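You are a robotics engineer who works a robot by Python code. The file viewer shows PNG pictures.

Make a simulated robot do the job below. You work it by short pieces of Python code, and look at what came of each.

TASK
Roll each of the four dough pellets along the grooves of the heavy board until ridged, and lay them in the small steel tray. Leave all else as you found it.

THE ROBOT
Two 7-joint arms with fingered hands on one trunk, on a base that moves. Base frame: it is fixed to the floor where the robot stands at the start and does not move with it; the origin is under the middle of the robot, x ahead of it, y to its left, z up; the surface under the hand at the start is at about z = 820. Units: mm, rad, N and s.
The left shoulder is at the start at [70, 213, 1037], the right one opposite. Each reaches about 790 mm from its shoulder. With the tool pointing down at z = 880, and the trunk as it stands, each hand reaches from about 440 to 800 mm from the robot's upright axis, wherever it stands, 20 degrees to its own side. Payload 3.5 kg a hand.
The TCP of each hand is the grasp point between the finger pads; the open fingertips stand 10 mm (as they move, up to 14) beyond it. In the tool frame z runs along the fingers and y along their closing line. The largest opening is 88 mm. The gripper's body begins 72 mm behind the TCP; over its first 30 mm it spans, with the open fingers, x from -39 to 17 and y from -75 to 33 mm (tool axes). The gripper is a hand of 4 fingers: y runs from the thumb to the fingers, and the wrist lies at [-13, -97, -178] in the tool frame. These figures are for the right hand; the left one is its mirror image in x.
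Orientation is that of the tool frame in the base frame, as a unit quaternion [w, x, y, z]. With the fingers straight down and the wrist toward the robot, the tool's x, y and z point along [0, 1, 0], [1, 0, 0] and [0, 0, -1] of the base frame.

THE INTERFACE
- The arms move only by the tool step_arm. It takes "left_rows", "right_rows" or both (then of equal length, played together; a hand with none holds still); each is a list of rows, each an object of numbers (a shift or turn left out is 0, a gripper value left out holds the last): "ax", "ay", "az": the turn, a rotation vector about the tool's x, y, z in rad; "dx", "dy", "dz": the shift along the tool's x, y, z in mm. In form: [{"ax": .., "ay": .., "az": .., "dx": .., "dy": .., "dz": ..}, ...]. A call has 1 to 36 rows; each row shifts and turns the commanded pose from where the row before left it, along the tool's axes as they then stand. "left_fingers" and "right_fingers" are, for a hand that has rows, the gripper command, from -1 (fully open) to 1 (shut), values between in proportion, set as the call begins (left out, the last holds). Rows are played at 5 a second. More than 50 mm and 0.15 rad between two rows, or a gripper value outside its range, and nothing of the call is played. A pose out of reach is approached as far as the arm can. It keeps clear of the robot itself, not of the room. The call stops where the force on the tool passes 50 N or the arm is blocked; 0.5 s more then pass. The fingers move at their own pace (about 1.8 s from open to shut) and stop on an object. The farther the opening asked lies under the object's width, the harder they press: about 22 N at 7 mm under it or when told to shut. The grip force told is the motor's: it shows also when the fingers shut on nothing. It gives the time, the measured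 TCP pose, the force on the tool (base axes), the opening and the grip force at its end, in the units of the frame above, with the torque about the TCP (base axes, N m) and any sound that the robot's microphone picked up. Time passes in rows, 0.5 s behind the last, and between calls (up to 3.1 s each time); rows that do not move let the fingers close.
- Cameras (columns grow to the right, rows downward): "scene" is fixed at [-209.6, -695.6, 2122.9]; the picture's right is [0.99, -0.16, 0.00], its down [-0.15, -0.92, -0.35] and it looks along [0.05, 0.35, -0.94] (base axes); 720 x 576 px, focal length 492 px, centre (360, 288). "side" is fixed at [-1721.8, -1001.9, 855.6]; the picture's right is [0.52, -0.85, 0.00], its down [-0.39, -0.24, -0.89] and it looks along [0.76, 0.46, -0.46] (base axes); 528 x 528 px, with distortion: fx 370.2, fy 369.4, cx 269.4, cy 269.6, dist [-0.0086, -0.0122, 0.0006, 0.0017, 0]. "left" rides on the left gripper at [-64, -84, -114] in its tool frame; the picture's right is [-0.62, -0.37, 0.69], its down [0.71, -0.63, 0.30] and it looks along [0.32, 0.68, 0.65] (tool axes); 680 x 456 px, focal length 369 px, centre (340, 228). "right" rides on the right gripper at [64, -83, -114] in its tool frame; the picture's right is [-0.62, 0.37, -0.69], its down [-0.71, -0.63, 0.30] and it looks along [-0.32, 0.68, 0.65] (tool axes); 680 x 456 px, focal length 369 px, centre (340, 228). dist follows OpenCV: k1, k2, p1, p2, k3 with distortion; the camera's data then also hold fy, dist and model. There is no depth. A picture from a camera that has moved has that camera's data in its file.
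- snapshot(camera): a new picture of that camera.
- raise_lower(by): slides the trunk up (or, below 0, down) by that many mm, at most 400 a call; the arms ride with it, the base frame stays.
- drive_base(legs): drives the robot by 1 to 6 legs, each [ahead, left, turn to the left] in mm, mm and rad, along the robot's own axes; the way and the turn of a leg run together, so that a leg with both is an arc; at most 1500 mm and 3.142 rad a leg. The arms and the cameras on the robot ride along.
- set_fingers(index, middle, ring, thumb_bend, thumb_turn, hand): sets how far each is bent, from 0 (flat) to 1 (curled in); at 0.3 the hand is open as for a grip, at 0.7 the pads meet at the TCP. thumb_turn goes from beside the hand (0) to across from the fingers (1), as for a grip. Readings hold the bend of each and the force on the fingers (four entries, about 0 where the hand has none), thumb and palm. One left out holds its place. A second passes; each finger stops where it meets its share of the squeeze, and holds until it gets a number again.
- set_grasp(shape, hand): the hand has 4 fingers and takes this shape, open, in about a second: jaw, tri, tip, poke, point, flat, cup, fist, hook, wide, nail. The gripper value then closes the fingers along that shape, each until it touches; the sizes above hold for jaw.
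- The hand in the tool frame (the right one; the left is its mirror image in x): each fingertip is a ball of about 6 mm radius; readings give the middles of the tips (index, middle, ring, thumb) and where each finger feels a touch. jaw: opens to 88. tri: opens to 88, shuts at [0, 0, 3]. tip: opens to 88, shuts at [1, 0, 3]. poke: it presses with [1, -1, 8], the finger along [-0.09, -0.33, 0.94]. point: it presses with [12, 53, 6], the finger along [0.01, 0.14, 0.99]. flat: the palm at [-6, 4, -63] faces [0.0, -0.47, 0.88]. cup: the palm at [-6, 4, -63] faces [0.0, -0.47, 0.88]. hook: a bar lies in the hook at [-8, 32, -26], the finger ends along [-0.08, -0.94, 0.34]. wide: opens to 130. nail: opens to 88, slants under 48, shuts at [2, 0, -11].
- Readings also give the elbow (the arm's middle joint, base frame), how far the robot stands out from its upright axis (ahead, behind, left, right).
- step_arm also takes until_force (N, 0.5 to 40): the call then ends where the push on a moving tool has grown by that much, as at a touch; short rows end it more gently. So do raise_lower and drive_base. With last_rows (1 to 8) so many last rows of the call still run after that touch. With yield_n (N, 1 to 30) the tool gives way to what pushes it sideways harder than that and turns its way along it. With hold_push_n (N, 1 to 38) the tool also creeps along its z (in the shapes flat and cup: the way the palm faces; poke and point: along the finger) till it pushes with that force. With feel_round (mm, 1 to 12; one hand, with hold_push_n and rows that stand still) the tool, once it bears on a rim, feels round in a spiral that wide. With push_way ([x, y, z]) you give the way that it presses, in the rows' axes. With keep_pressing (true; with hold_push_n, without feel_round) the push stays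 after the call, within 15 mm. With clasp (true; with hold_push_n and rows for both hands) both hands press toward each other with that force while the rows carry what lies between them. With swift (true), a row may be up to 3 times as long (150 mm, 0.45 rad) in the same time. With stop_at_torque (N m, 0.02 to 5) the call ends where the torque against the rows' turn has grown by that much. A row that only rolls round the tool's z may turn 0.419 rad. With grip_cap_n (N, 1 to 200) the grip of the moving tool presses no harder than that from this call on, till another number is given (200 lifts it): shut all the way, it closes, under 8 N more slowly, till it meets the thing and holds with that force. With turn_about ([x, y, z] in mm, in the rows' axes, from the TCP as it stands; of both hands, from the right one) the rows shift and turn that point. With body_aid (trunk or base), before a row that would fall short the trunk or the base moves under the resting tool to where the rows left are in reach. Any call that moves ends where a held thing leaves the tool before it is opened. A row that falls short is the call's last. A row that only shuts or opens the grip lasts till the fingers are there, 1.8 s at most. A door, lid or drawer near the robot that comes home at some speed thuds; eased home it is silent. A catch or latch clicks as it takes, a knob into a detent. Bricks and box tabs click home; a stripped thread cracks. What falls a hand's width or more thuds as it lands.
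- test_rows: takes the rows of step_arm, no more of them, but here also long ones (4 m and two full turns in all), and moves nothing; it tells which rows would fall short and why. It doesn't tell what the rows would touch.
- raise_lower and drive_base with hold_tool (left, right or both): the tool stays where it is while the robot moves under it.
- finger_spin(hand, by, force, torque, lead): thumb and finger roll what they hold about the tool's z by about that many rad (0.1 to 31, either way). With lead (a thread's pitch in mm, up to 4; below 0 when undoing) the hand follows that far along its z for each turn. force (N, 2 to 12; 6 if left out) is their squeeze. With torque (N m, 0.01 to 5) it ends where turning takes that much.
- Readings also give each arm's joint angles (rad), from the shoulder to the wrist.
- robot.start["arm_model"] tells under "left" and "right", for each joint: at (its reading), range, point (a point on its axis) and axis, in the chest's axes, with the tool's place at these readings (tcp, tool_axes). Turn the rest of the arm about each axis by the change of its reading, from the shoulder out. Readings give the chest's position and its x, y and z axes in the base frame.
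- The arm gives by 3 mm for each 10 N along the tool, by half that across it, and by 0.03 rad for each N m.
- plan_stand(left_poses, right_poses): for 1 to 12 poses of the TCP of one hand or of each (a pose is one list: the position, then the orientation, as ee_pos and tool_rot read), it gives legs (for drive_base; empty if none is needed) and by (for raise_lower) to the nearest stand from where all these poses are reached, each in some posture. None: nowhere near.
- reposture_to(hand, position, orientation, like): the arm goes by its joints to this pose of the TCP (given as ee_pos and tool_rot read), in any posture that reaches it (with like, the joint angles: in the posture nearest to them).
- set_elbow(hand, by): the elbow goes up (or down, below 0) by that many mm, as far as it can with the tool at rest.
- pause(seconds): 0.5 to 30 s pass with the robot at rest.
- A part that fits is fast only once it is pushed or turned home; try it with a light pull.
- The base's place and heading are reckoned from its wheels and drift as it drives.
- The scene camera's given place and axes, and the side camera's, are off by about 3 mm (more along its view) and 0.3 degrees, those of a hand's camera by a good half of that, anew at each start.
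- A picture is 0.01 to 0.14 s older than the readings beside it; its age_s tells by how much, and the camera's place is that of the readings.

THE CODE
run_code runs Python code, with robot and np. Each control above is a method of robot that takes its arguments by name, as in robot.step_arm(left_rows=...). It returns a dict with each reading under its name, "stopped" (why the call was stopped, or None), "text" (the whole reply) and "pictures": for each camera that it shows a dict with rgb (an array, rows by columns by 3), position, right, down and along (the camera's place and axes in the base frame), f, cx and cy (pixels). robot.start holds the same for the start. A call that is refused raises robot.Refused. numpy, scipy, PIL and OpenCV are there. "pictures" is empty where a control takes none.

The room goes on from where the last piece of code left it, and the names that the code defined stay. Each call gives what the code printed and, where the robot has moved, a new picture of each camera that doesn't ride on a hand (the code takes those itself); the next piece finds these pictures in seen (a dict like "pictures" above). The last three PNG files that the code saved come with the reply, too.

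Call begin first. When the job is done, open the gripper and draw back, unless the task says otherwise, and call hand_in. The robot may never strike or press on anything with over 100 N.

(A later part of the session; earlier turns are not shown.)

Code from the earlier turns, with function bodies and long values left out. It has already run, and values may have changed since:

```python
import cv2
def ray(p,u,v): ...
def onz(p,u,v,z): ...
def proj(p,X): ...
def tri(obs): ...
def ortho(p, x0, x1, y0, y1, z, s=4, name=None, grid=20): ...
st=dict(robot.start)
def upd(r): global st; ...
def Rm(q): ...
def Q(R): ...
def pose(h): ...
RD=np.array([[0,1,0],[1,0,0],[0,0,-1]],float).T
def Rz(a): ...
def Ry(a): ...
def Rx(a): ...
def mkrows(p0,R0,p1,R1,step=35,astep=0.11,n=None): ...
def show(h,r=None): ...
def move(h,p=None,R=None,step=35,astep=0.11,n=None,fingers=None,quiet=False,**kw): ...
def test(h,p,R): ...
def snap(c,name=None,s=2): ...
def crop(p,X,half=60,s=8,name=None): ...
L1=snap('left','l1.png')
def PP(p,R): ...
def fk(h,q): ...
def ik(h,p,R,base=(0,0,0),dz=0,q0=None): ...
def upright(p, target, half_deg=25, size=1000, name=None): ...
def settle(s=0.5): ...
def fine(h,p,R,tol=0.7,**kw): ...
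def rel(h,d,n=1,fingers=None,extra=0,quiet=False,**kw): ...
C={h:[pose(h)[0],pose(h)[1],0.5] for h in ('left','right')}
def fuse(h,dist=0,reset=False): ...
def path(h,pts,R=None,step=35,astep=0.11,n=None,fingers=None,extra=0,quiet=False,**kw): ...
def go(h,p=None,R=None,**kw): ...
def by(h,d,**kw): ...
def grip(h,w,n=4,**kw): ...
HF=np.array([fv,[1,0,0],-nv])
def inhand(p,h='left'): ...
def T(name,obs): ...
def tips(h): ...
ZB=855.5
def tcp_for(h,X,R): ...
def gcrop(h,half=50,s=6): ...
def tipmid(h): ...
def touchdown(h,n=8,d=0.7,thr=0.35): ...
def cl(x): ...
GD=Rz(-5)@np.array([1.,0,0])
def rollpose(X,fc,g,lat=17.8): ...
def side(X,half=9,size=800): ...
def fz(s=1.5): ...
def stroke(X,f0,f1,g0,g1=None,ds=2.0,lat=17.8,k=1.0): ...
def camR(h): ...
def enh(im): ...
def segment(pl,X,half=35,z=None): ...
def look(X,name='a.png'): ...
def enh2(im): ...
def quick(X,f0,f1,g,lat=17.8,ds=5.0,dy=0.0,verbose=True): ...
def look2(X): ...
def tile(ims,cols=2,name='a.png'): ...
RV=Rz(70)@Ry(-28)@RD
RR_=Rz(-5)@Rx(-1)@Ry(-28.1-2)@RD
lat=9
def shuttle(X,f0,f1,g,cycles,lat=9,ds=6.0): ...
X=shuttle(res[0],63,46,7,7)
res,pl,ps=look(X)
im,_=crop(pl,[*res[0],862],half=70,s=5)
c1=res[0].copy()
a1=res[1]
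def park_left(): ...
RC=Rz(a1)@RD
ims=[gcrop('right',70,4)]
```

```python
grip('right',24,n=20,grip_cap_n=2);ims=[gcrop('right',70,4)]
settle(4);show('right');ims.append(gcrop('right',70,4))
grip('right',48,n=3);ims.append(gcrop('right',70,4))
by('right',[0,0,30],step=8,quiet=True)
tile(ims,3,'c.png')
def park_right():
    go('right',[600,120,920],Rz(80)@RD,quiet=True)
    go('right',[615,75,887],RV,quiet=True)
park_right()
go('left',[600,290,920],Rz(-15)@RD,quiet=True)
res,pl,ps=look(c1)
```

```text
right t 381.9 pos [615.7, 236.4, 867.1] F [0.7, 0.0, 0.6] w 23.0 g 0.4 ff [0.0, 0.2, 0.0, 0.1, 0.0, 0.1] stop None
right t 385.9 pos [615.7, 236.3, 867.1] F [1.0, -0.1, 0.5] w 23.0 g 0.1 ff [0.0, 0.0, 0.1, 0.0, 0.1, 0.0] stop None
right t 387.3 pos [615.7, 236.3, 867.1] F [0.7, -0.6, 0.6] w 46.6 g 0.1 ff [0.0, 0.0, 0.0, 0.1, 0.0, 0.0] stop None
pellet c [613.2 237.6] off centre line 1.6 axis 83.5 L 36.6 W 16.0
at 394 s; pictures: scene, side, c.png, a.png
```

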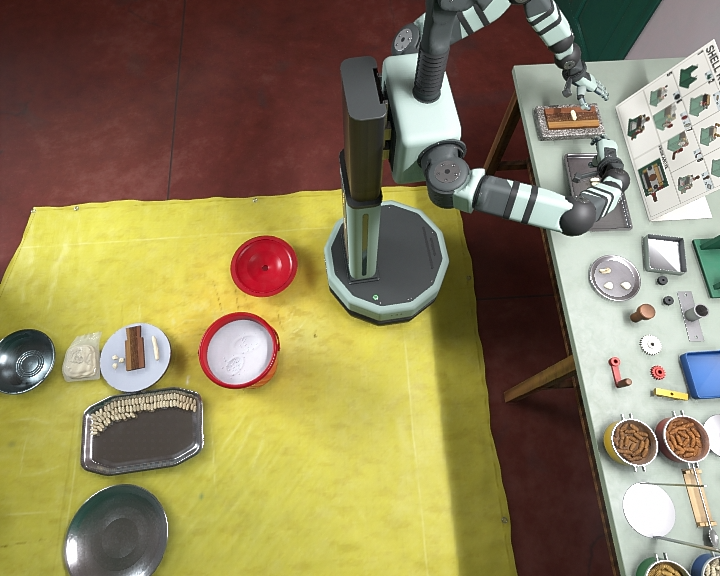

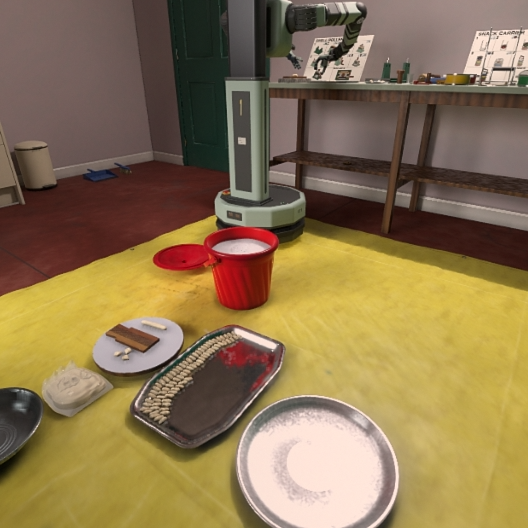

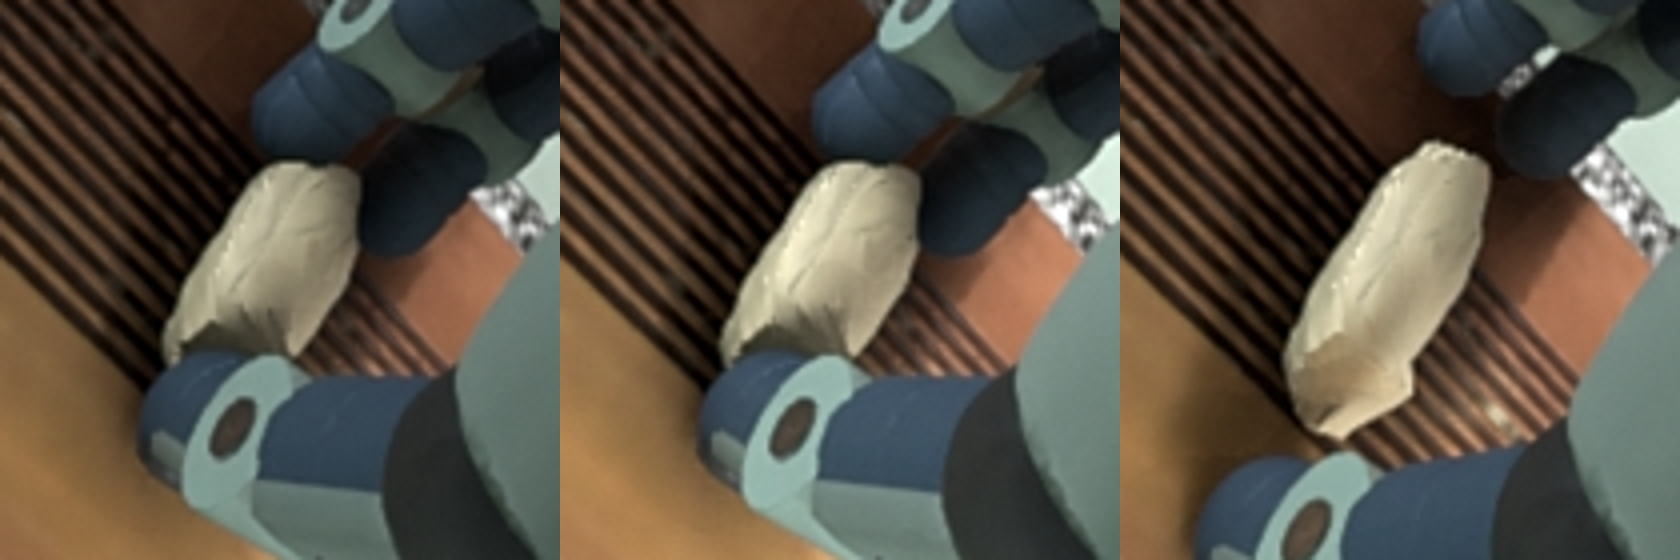

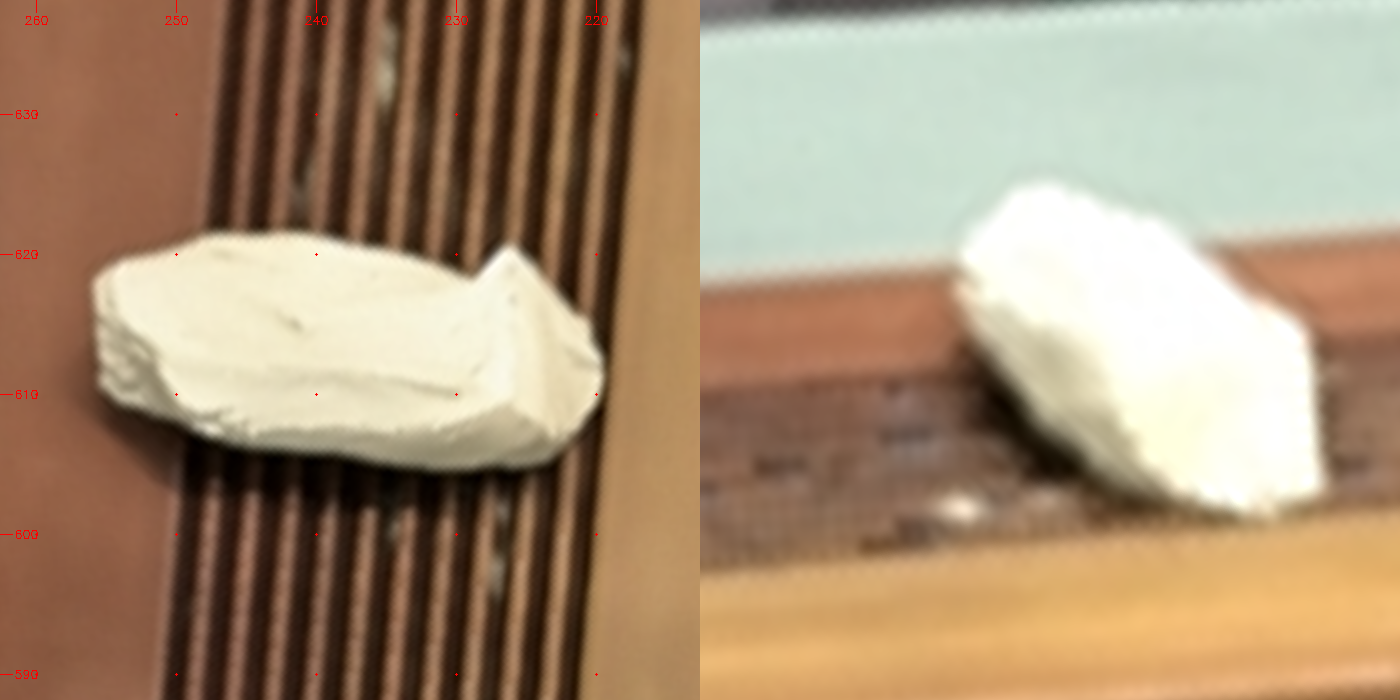

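```python
go('left',[600,262,915],Rz(-5)@RD,quiet=True)
r=upd(robot.set_grasp(shape='flat',hand='left'));settle(2)
print(st['left_bend'],[(HF@np.array(t)).round(1) for t in st['left_fingertips']])
go('right',[625,75,890],Rz(80)@Ry(-28)@RD,quiet=True)
ims=[]
for yaw,roll in ((-5,-80),(14,0)):
    R=Rz(yaw)@Rx(roll)@Ry(-28.1)@RD
    cen=np.array([600,275,935. if roll==0 else 945]);p=cen-R@(HF.T@np.array([-20,-10,56.]))
    go('left',p,R,extra=2,quiet=True)
    pic=snap('right');v=inhand(pic)
    if roll==-80: ims.append(ortho(v,-90,50,-60,50,56,s=6,grid=10))
    else:
        U=upright(v,[-15,-22,54],13,1000);im=U['rgb'].copy()
        for f_ in range(-60,31,10):
            for up in (45,50,55):
                u,vv=proj(U,[f_,-10-(f_+50)*25/73,up]);cv2.circle(im,(int(u),int(vv)),2,(255,255,0),-1)
        u,vv=proj(U,HF@np.array(st['left_fingertips'][3]));cv2.circle(im,(int(u),int(vv)),4,(255,0,0),-1)
        ims.append(im)
    print(roll,v['position'],st['stopped'])
tile(ims,2,'u.png')
print('poster corner',onz(L1,683/2,278/2,823),onz(L1,935/2,0,823))
```

```text
[0.0, 0.0, 0.0, 0.32, 0.0] [array([ 61. , -10.5,  56.8]), array([71. ,  9.1, 55.8]), array([62.9, 27. , 55.6]), array([ 23.7, -35.3,  58.1])]
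-80 [ -51.6   -72.42 -256.45] None
0 [-155.27 -300.91   74.48] None
poster corner [787.08 275.79 823.  ] [766.59 108.04 823.  ]
at 406 s; pictures: scene, side, u.png
```

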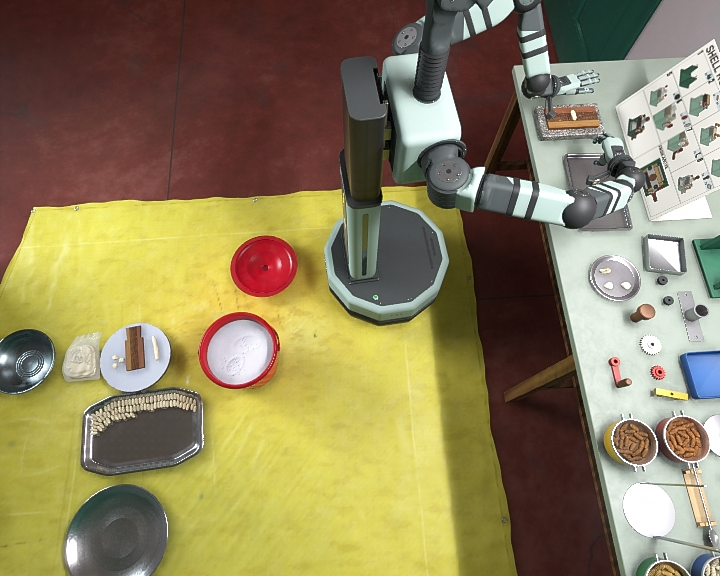

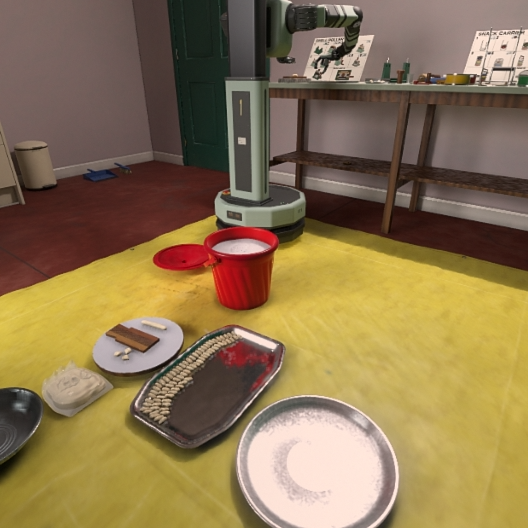

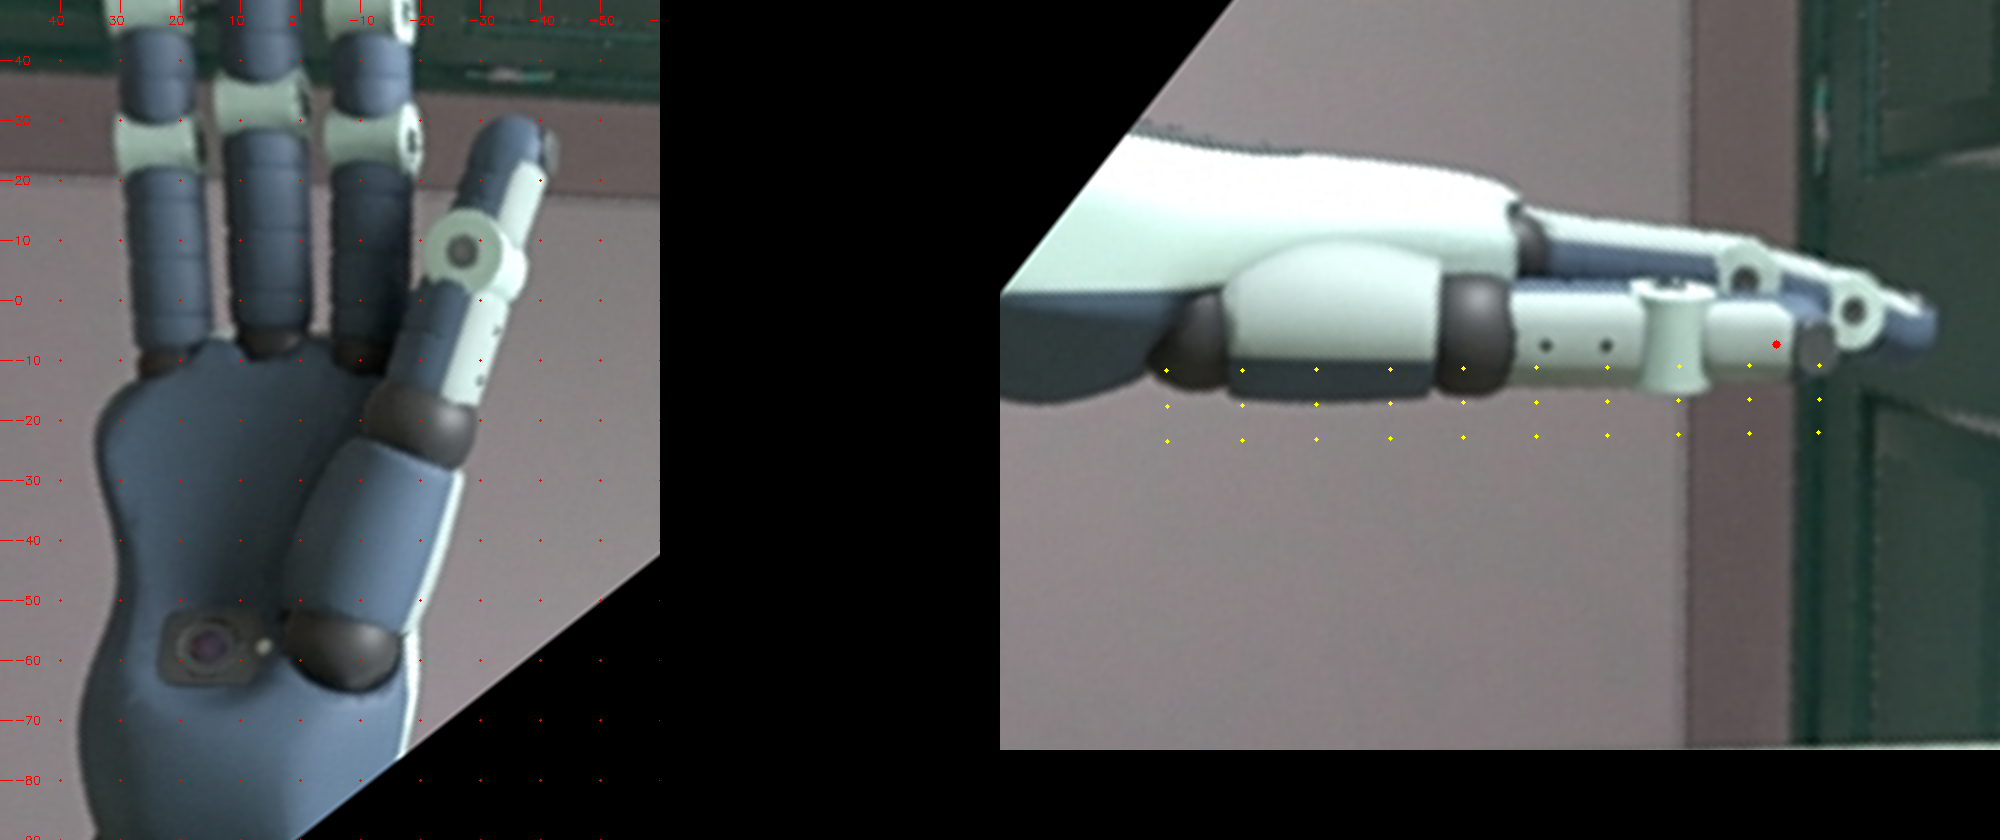

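```python
RTH=Rz(-5+20)@Ry(-28.1)@RD
def railpose(X,s,g):
    a=np.radians(20)
    return np.array([X[0],X[1],ZB+g])-RTH@(HF.T@np.array([-56+s*np.cos(a),-6-s*np.sin(a),np.interp(s,[0,38,46,85],[49,49,50.5,51.3])]))
def rail(X,s0,s1,g,ds=5,dy=0):
    X=np.array(X,float)
    go('left',railpose(X,s0,45),RTH,quiet=True)
    go('left',railpose(X,s0,22),RTH,step=10,extra=2,quiet=True)
    n=int(np.ceil(abs(s1-s0)/ds));pts=[railpose(X,s0,g+6),railpose(X,s0,g+1)]
    for i in range(1,n+1):
        t=i/n;s=s0+(s1-s0)*t;Xi=X+GD[:2]*(s0-s);pts.append(railpose(Xi+[0,2*dy*t],s,g))
    p0,R0=C['left'][0],C['left'][1];rows=[]
    for p in pts: rows+=mkrows(p0,R0,p,RTH,n=1);p0,R0=p,RTH
    t=robot.test_rows(left_rows=rows)['text']
    if not t.startswith('every'): print(t);by('left',[0,0,25],quiet=True);return X
    r=path('left',pts,RTH,n=1,quiet=True)
    print('F',st['left_wrist_force'],st['left_finger forces'],(np.array(st['left_ee_pos'])-pts[-1]).round(1),r['stopped'])
    by('left',[0,0,32],step=12,quiet=True)
    return Xi+[0,dy]
go('right',[615,70,887],RV,quiet=True)
X=rail(res[0],8,68,8)
res,pl,ps=look(X)
im,_=crop(pl,[*res[0],862],half=70,s=5);tile([im,enh2(im)],2,'c.png')
```

```text
F [-0.1, -0.1, 2.7] [0.1, 0.0, 0.0, 0.1, 0.0, 0.1] [-0.3 -0.6 -0.9] None
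pellet c [554.  243.5] off centre line 2.3 axis 84.1 L 41.9 W 16.3
at 416 s; pictures: scene, side, a.png, c.png
```

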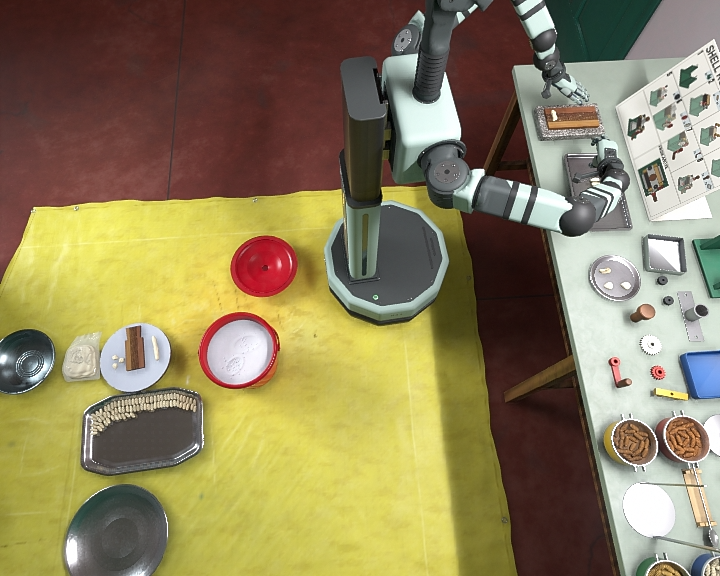

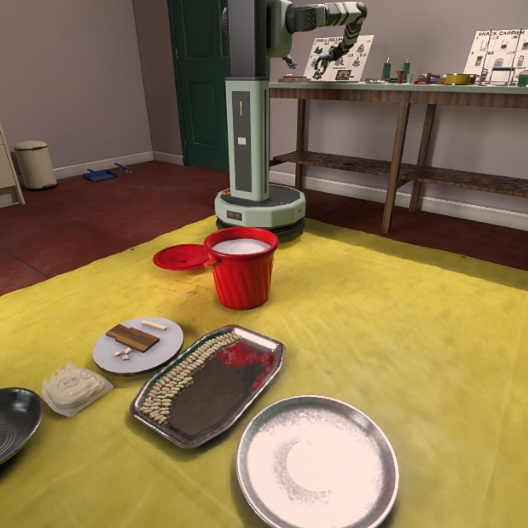

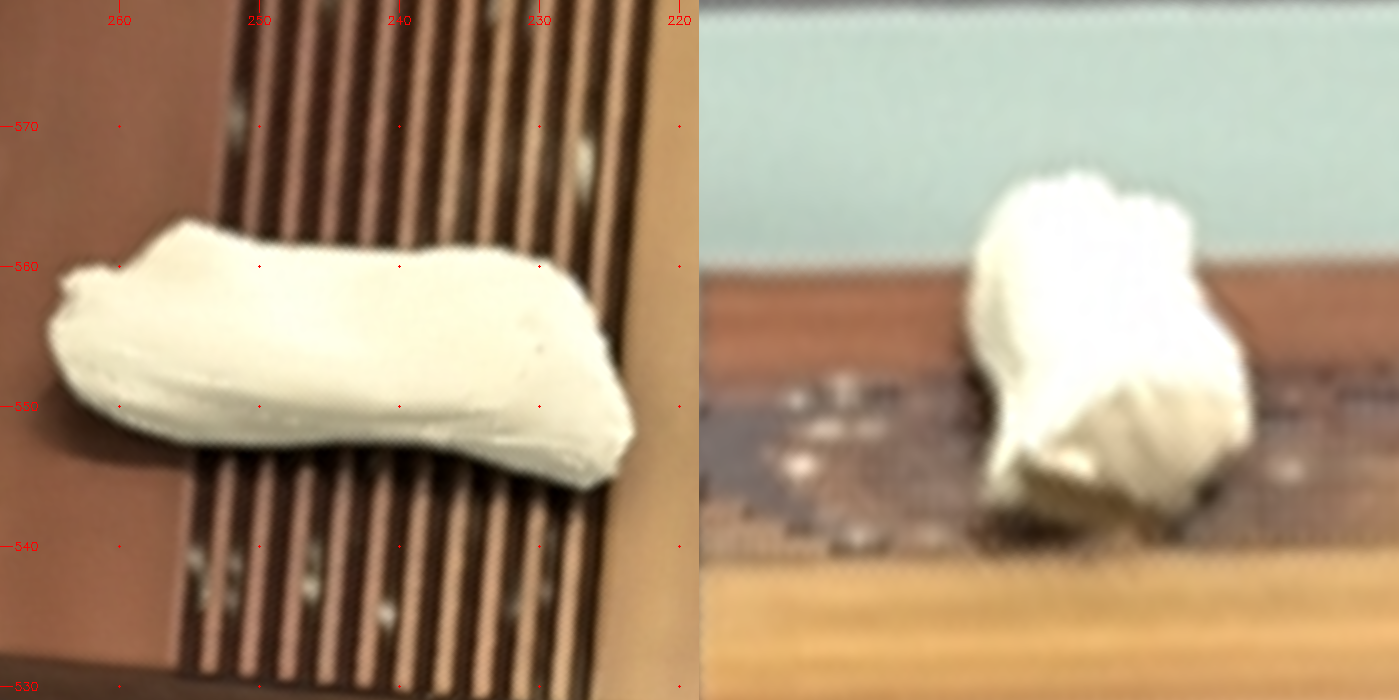

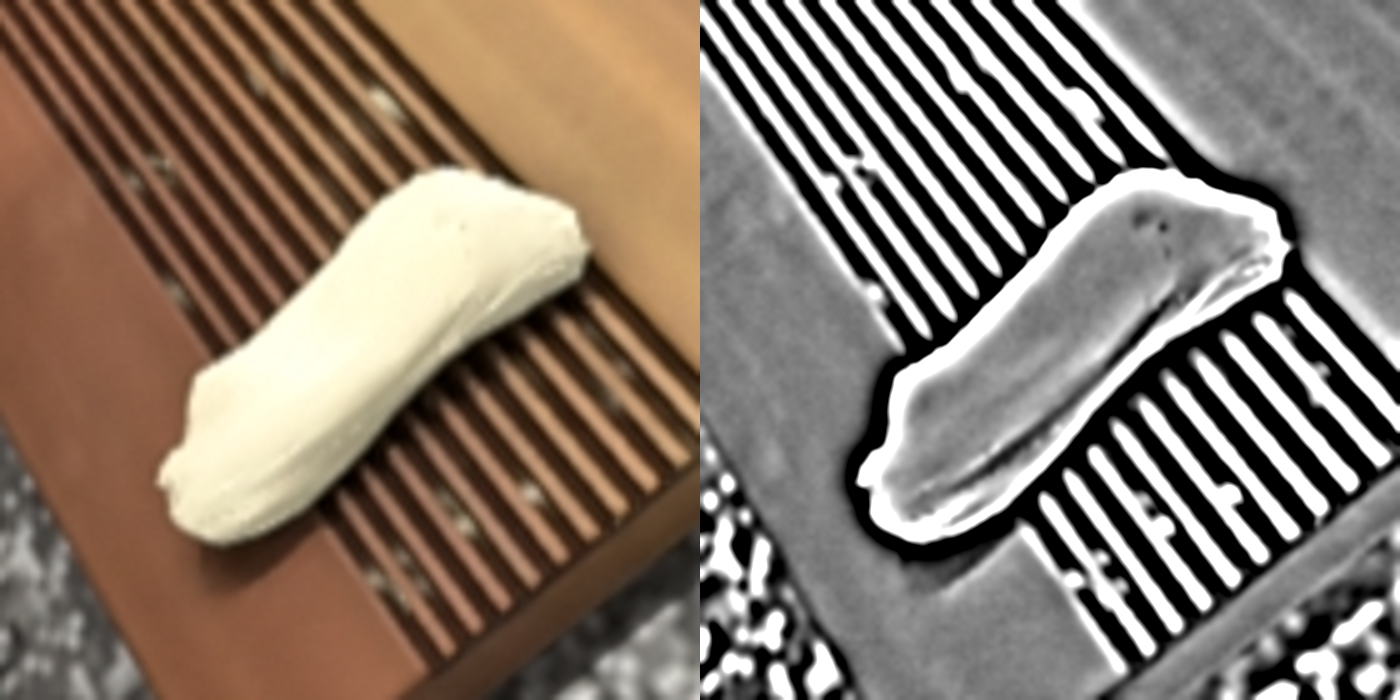

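```python
X=rail(res[0],80,6,5.5,ds=6,dy=-2)
res,pl,ps=look(X)
im,_=crop(pl,[*res[0],862],half=70,s=5);tile([im,enh2(im)],2,'c.png')
```

```text
F [0.2, 0.9, 1.7] [0.0, 0.0, 0.0, 0.0, 0.1, 0.0] [ 0.3 -0.1  0.3] None
pellet c [637.9 231.9] off centre line -2.0 axis 81.0 L 49.6 W 13.4
at 425 s; pictures: scene, side, a.png, c.png
```

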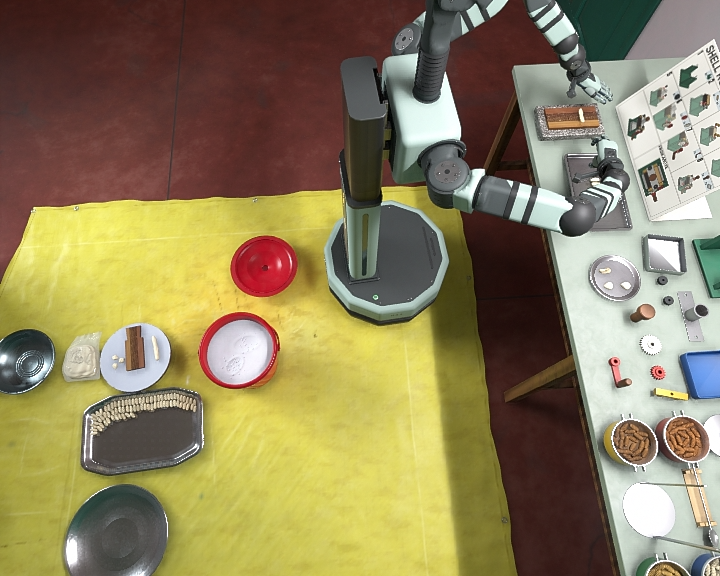

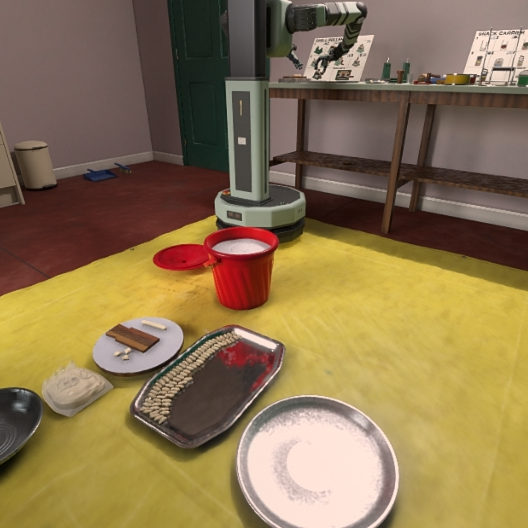

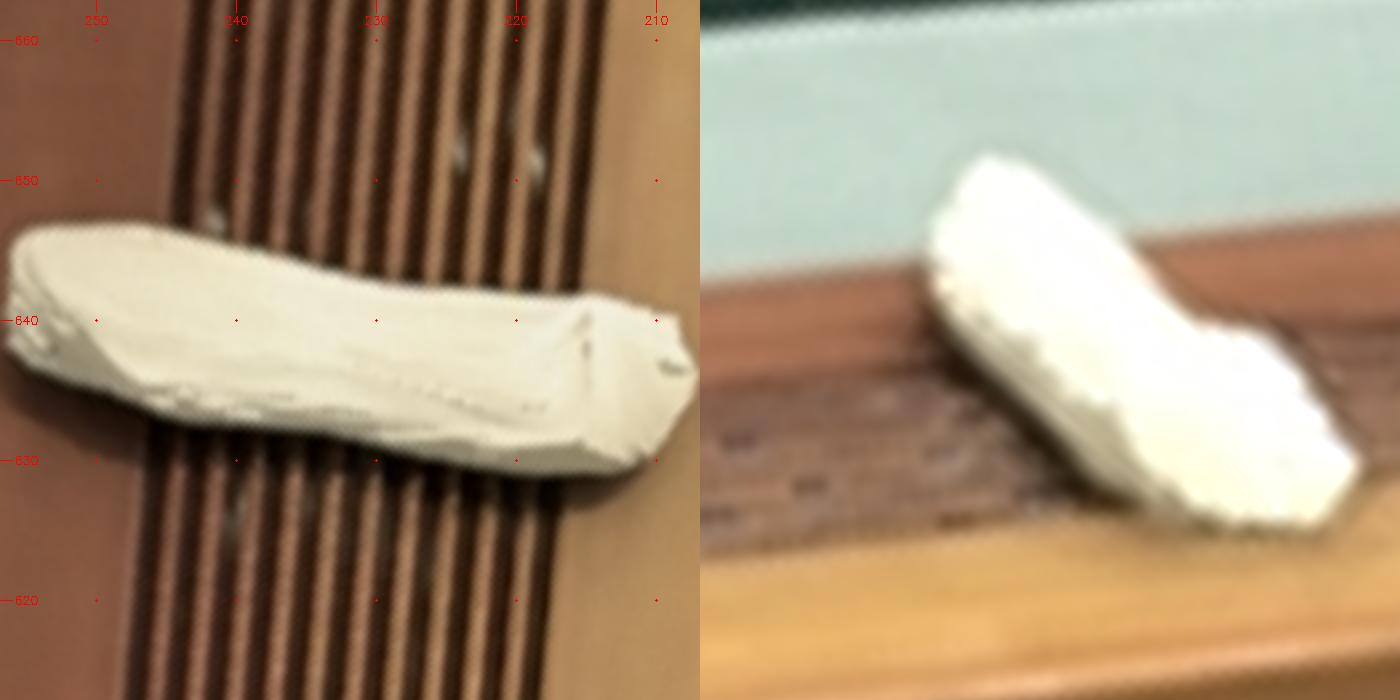

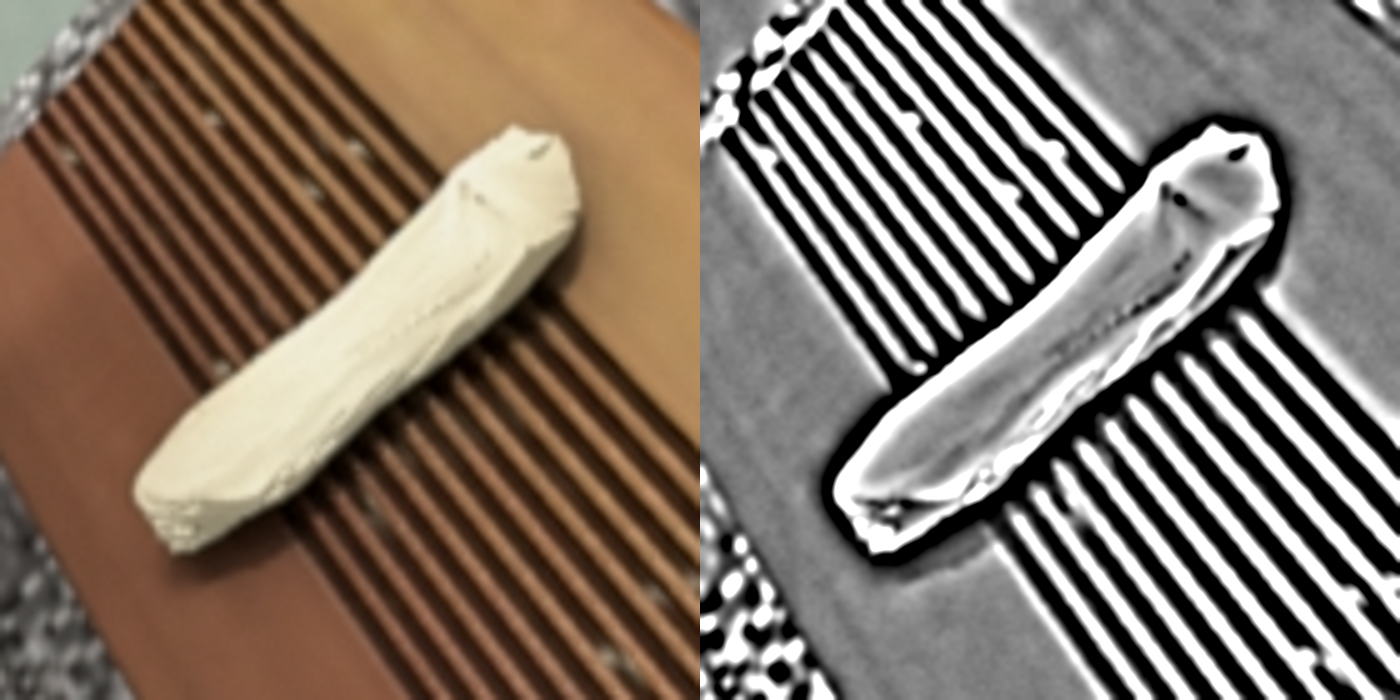

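```python
R=Rz(35)@RD
go('left',[650,310,900],R,quiet=True)
go('left',[650,312,832],R,step=12,extra=2)
print(tips('left'))
pl=snap('left','l.png');print(pl['position'])
im,_=crop(pl,[*res[0],862],half=115,s=4);tile([im,enh2(im)],2,'c.png')
go('left',[650,312,910],R,quiet=True)
```

```text
left t 428.1 pos [648.9, 311.4, 832.8] F [0.0, -0.2, -0.5] w 0.0 g 0.1 ff [0.0, 0.1, 0.0, 0.0, 0.1, 0.0] stop None
   est [649.4 311.7 832.4]
[[721.46 349.27 853.9 ]
 [717.02 370.09 848.31]
 [700.86 380.63 851.92]
 [707.14 312.51 872.45]]
[617.8 209.5 947.3]
at 429 s; pictures: scene, side, l.png, c.png
```

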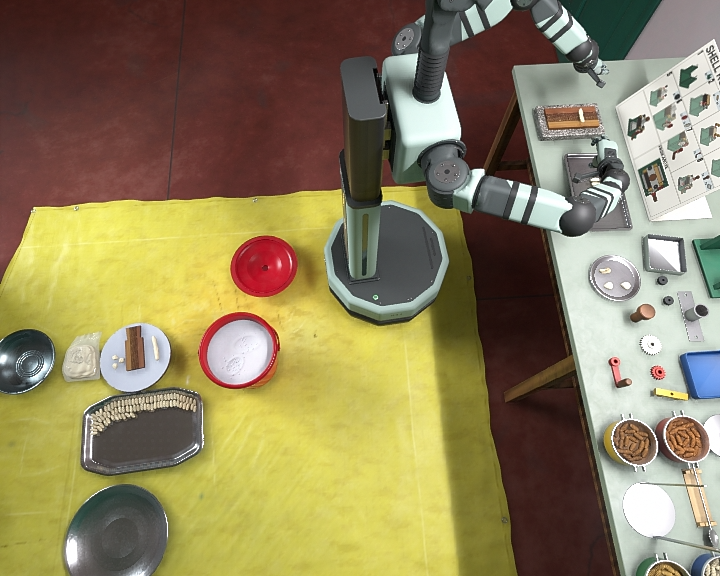

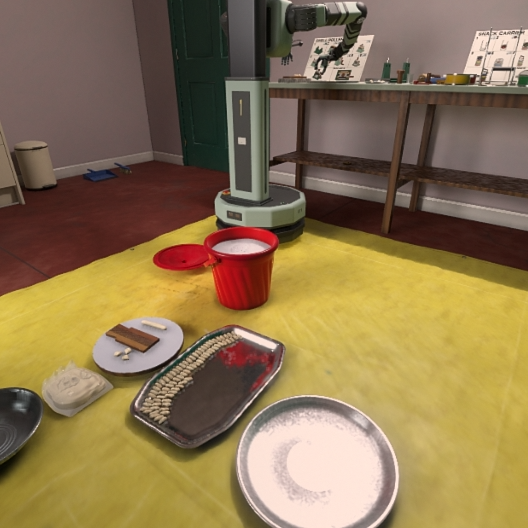

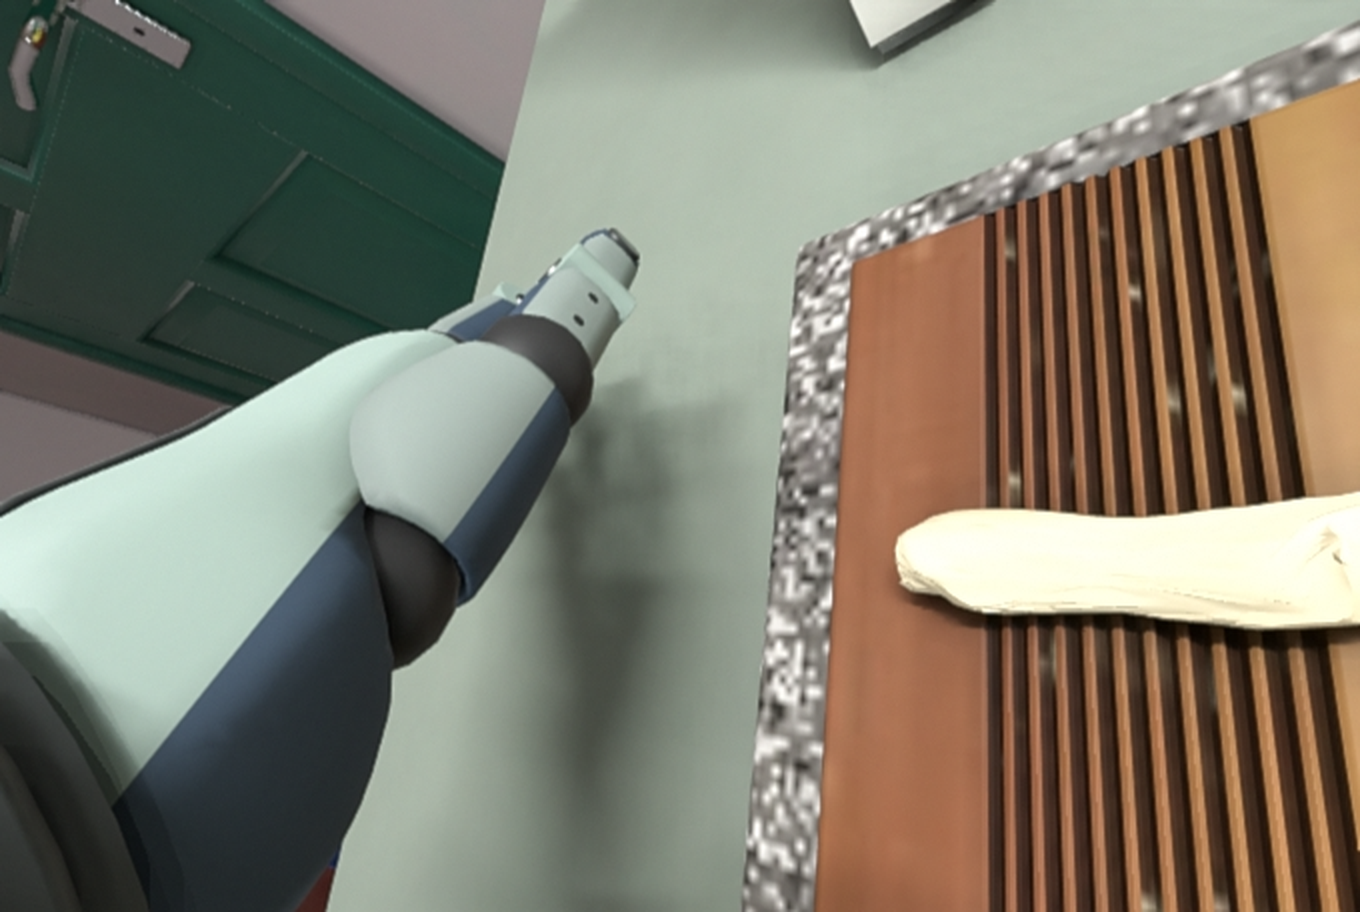

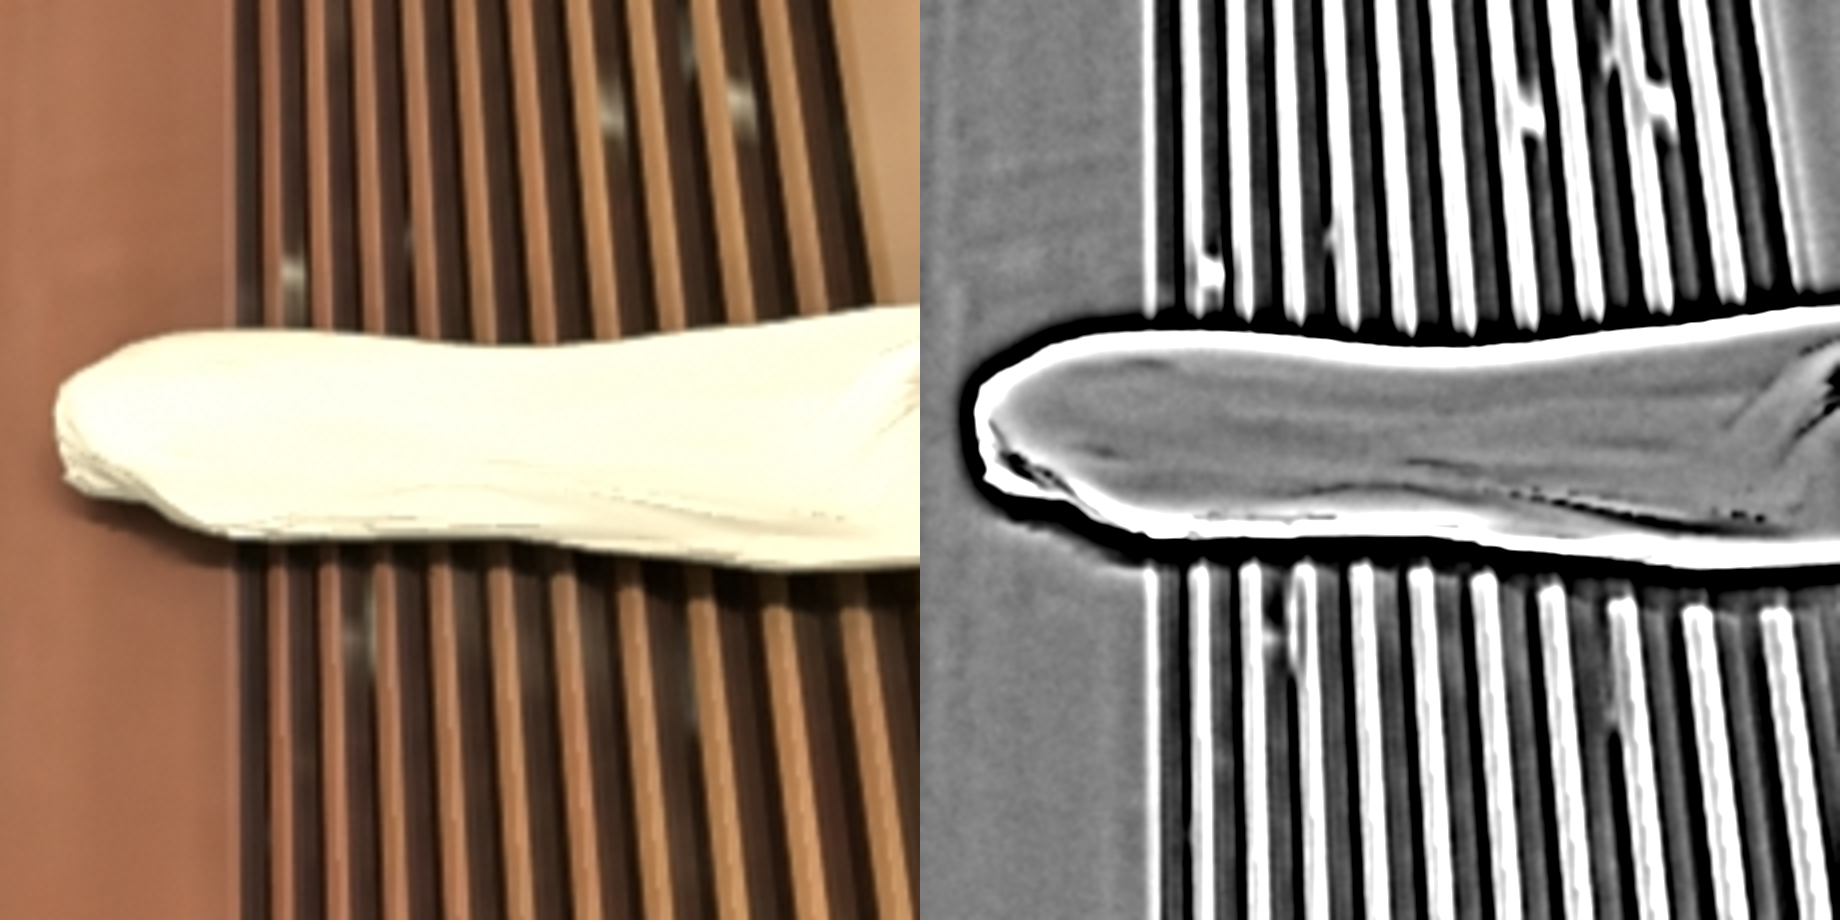

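```python
def compact(c,ang,L,wend=23,hold=4):
    park_left()
    go('right',[600,120,920],Rz(80)@RD,quiet=True)
    grip('right',min(L+10,70),n=3)
    RC=Rz(ang)@RD
    go('right',tcp_for('right',[c[0]+1,c[1],895],RC),RC,quiet=True)
    r=go('right',tcp_for('right',[c[0]+1,c[1],866],RC),RC,step=8,extra=2)
    touchdown('right',6)
    by('right',[0,0,0.5],quiet=True)
    ims=[gcrop('right',70,4)]
    for w in np.linspace(L-7,wend,4):
        grip('right',w,n=8,grip_cap_n=2);ims.append(gcrop('right',70,4))
    settle(hold)
    grip('right',L,n=3);ims.append(gcrop('right',70,4))
    by('right',[0,0,30],step=8,quiet=True)
    tile(ims,3,'c.png')
    park_right()
    go('left',[600,290,920],Rz(-15)@RD,quiet=True)
c1=res[0].copy()
compact(c1,res[1],res[2],wend=22,hold=5)
res,pl,ps=look(c1)
```

```text
right t 435.4 pos [600.3, 122.7, 920.3] F [1.1, 0.1, 0.7] w 59.1 g 0.1 ff [0.0, 0.0, 0.0, 0.1, 0.0, 0.0] stop None
right t 438.6 pos [637.9, 231.8, 868.1] F [0.5, -0.4, -0.4] w 59.1 g 0.0 ff [0.0, 0.0, 0.1, 0.1, 0.1, 0.0] stop None
   est [638.  231.9 868.7]
touch [863.19 863.39 912.76 863.84] [0.0, 0.4, 0.1, 0.0, 0.1, 0.0] 3
right t 444.0 pos [637.2, 232.1, 867.8] F [0.6, 0.4, -0.1] w 43.0 g 0.1 ff [0.1, 0.1, 0.0, 0.1, 0.0, 0.0] stop None
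right t 446.0 pos [637.2, 232.1, 867.8] F [-0.3, 0.3, -0.1] w 30.5 g 0.1 ff [0.0, 0.0, 0.0, 0.0, 0.0, 0.0] stop None
right t 447.8 pos [637.1, 232.1, 867.9] F [0.2, -0.1, 0.9] w 24.0 g 1.2 ff [0.0, 0.0, 0.0, 0.0, 0.0, 0.0] stop None
right t 449.6 pos [637.2, 232.1, 867.8] F [-0.4, 0.3, 0.9] w 22.6 g 1.1 ff [0.1, 0.0, 0.0, 0.0, 0.1, 0.0] stop None
right t 456.0 pos [637.2, 232.1, 867.8] F [1.0, -0.1, -0.4] w 47.6 g 0.1 ff [0.0, 0.0, 0.0, 0.1, 0.0, 0.0] stop None
pellet c [639.3 231.9] off centre line -1.9 axis 83.0 L 35.6 W 17.0
at 463 s; pictures: scene, side, c.png, a.png
```

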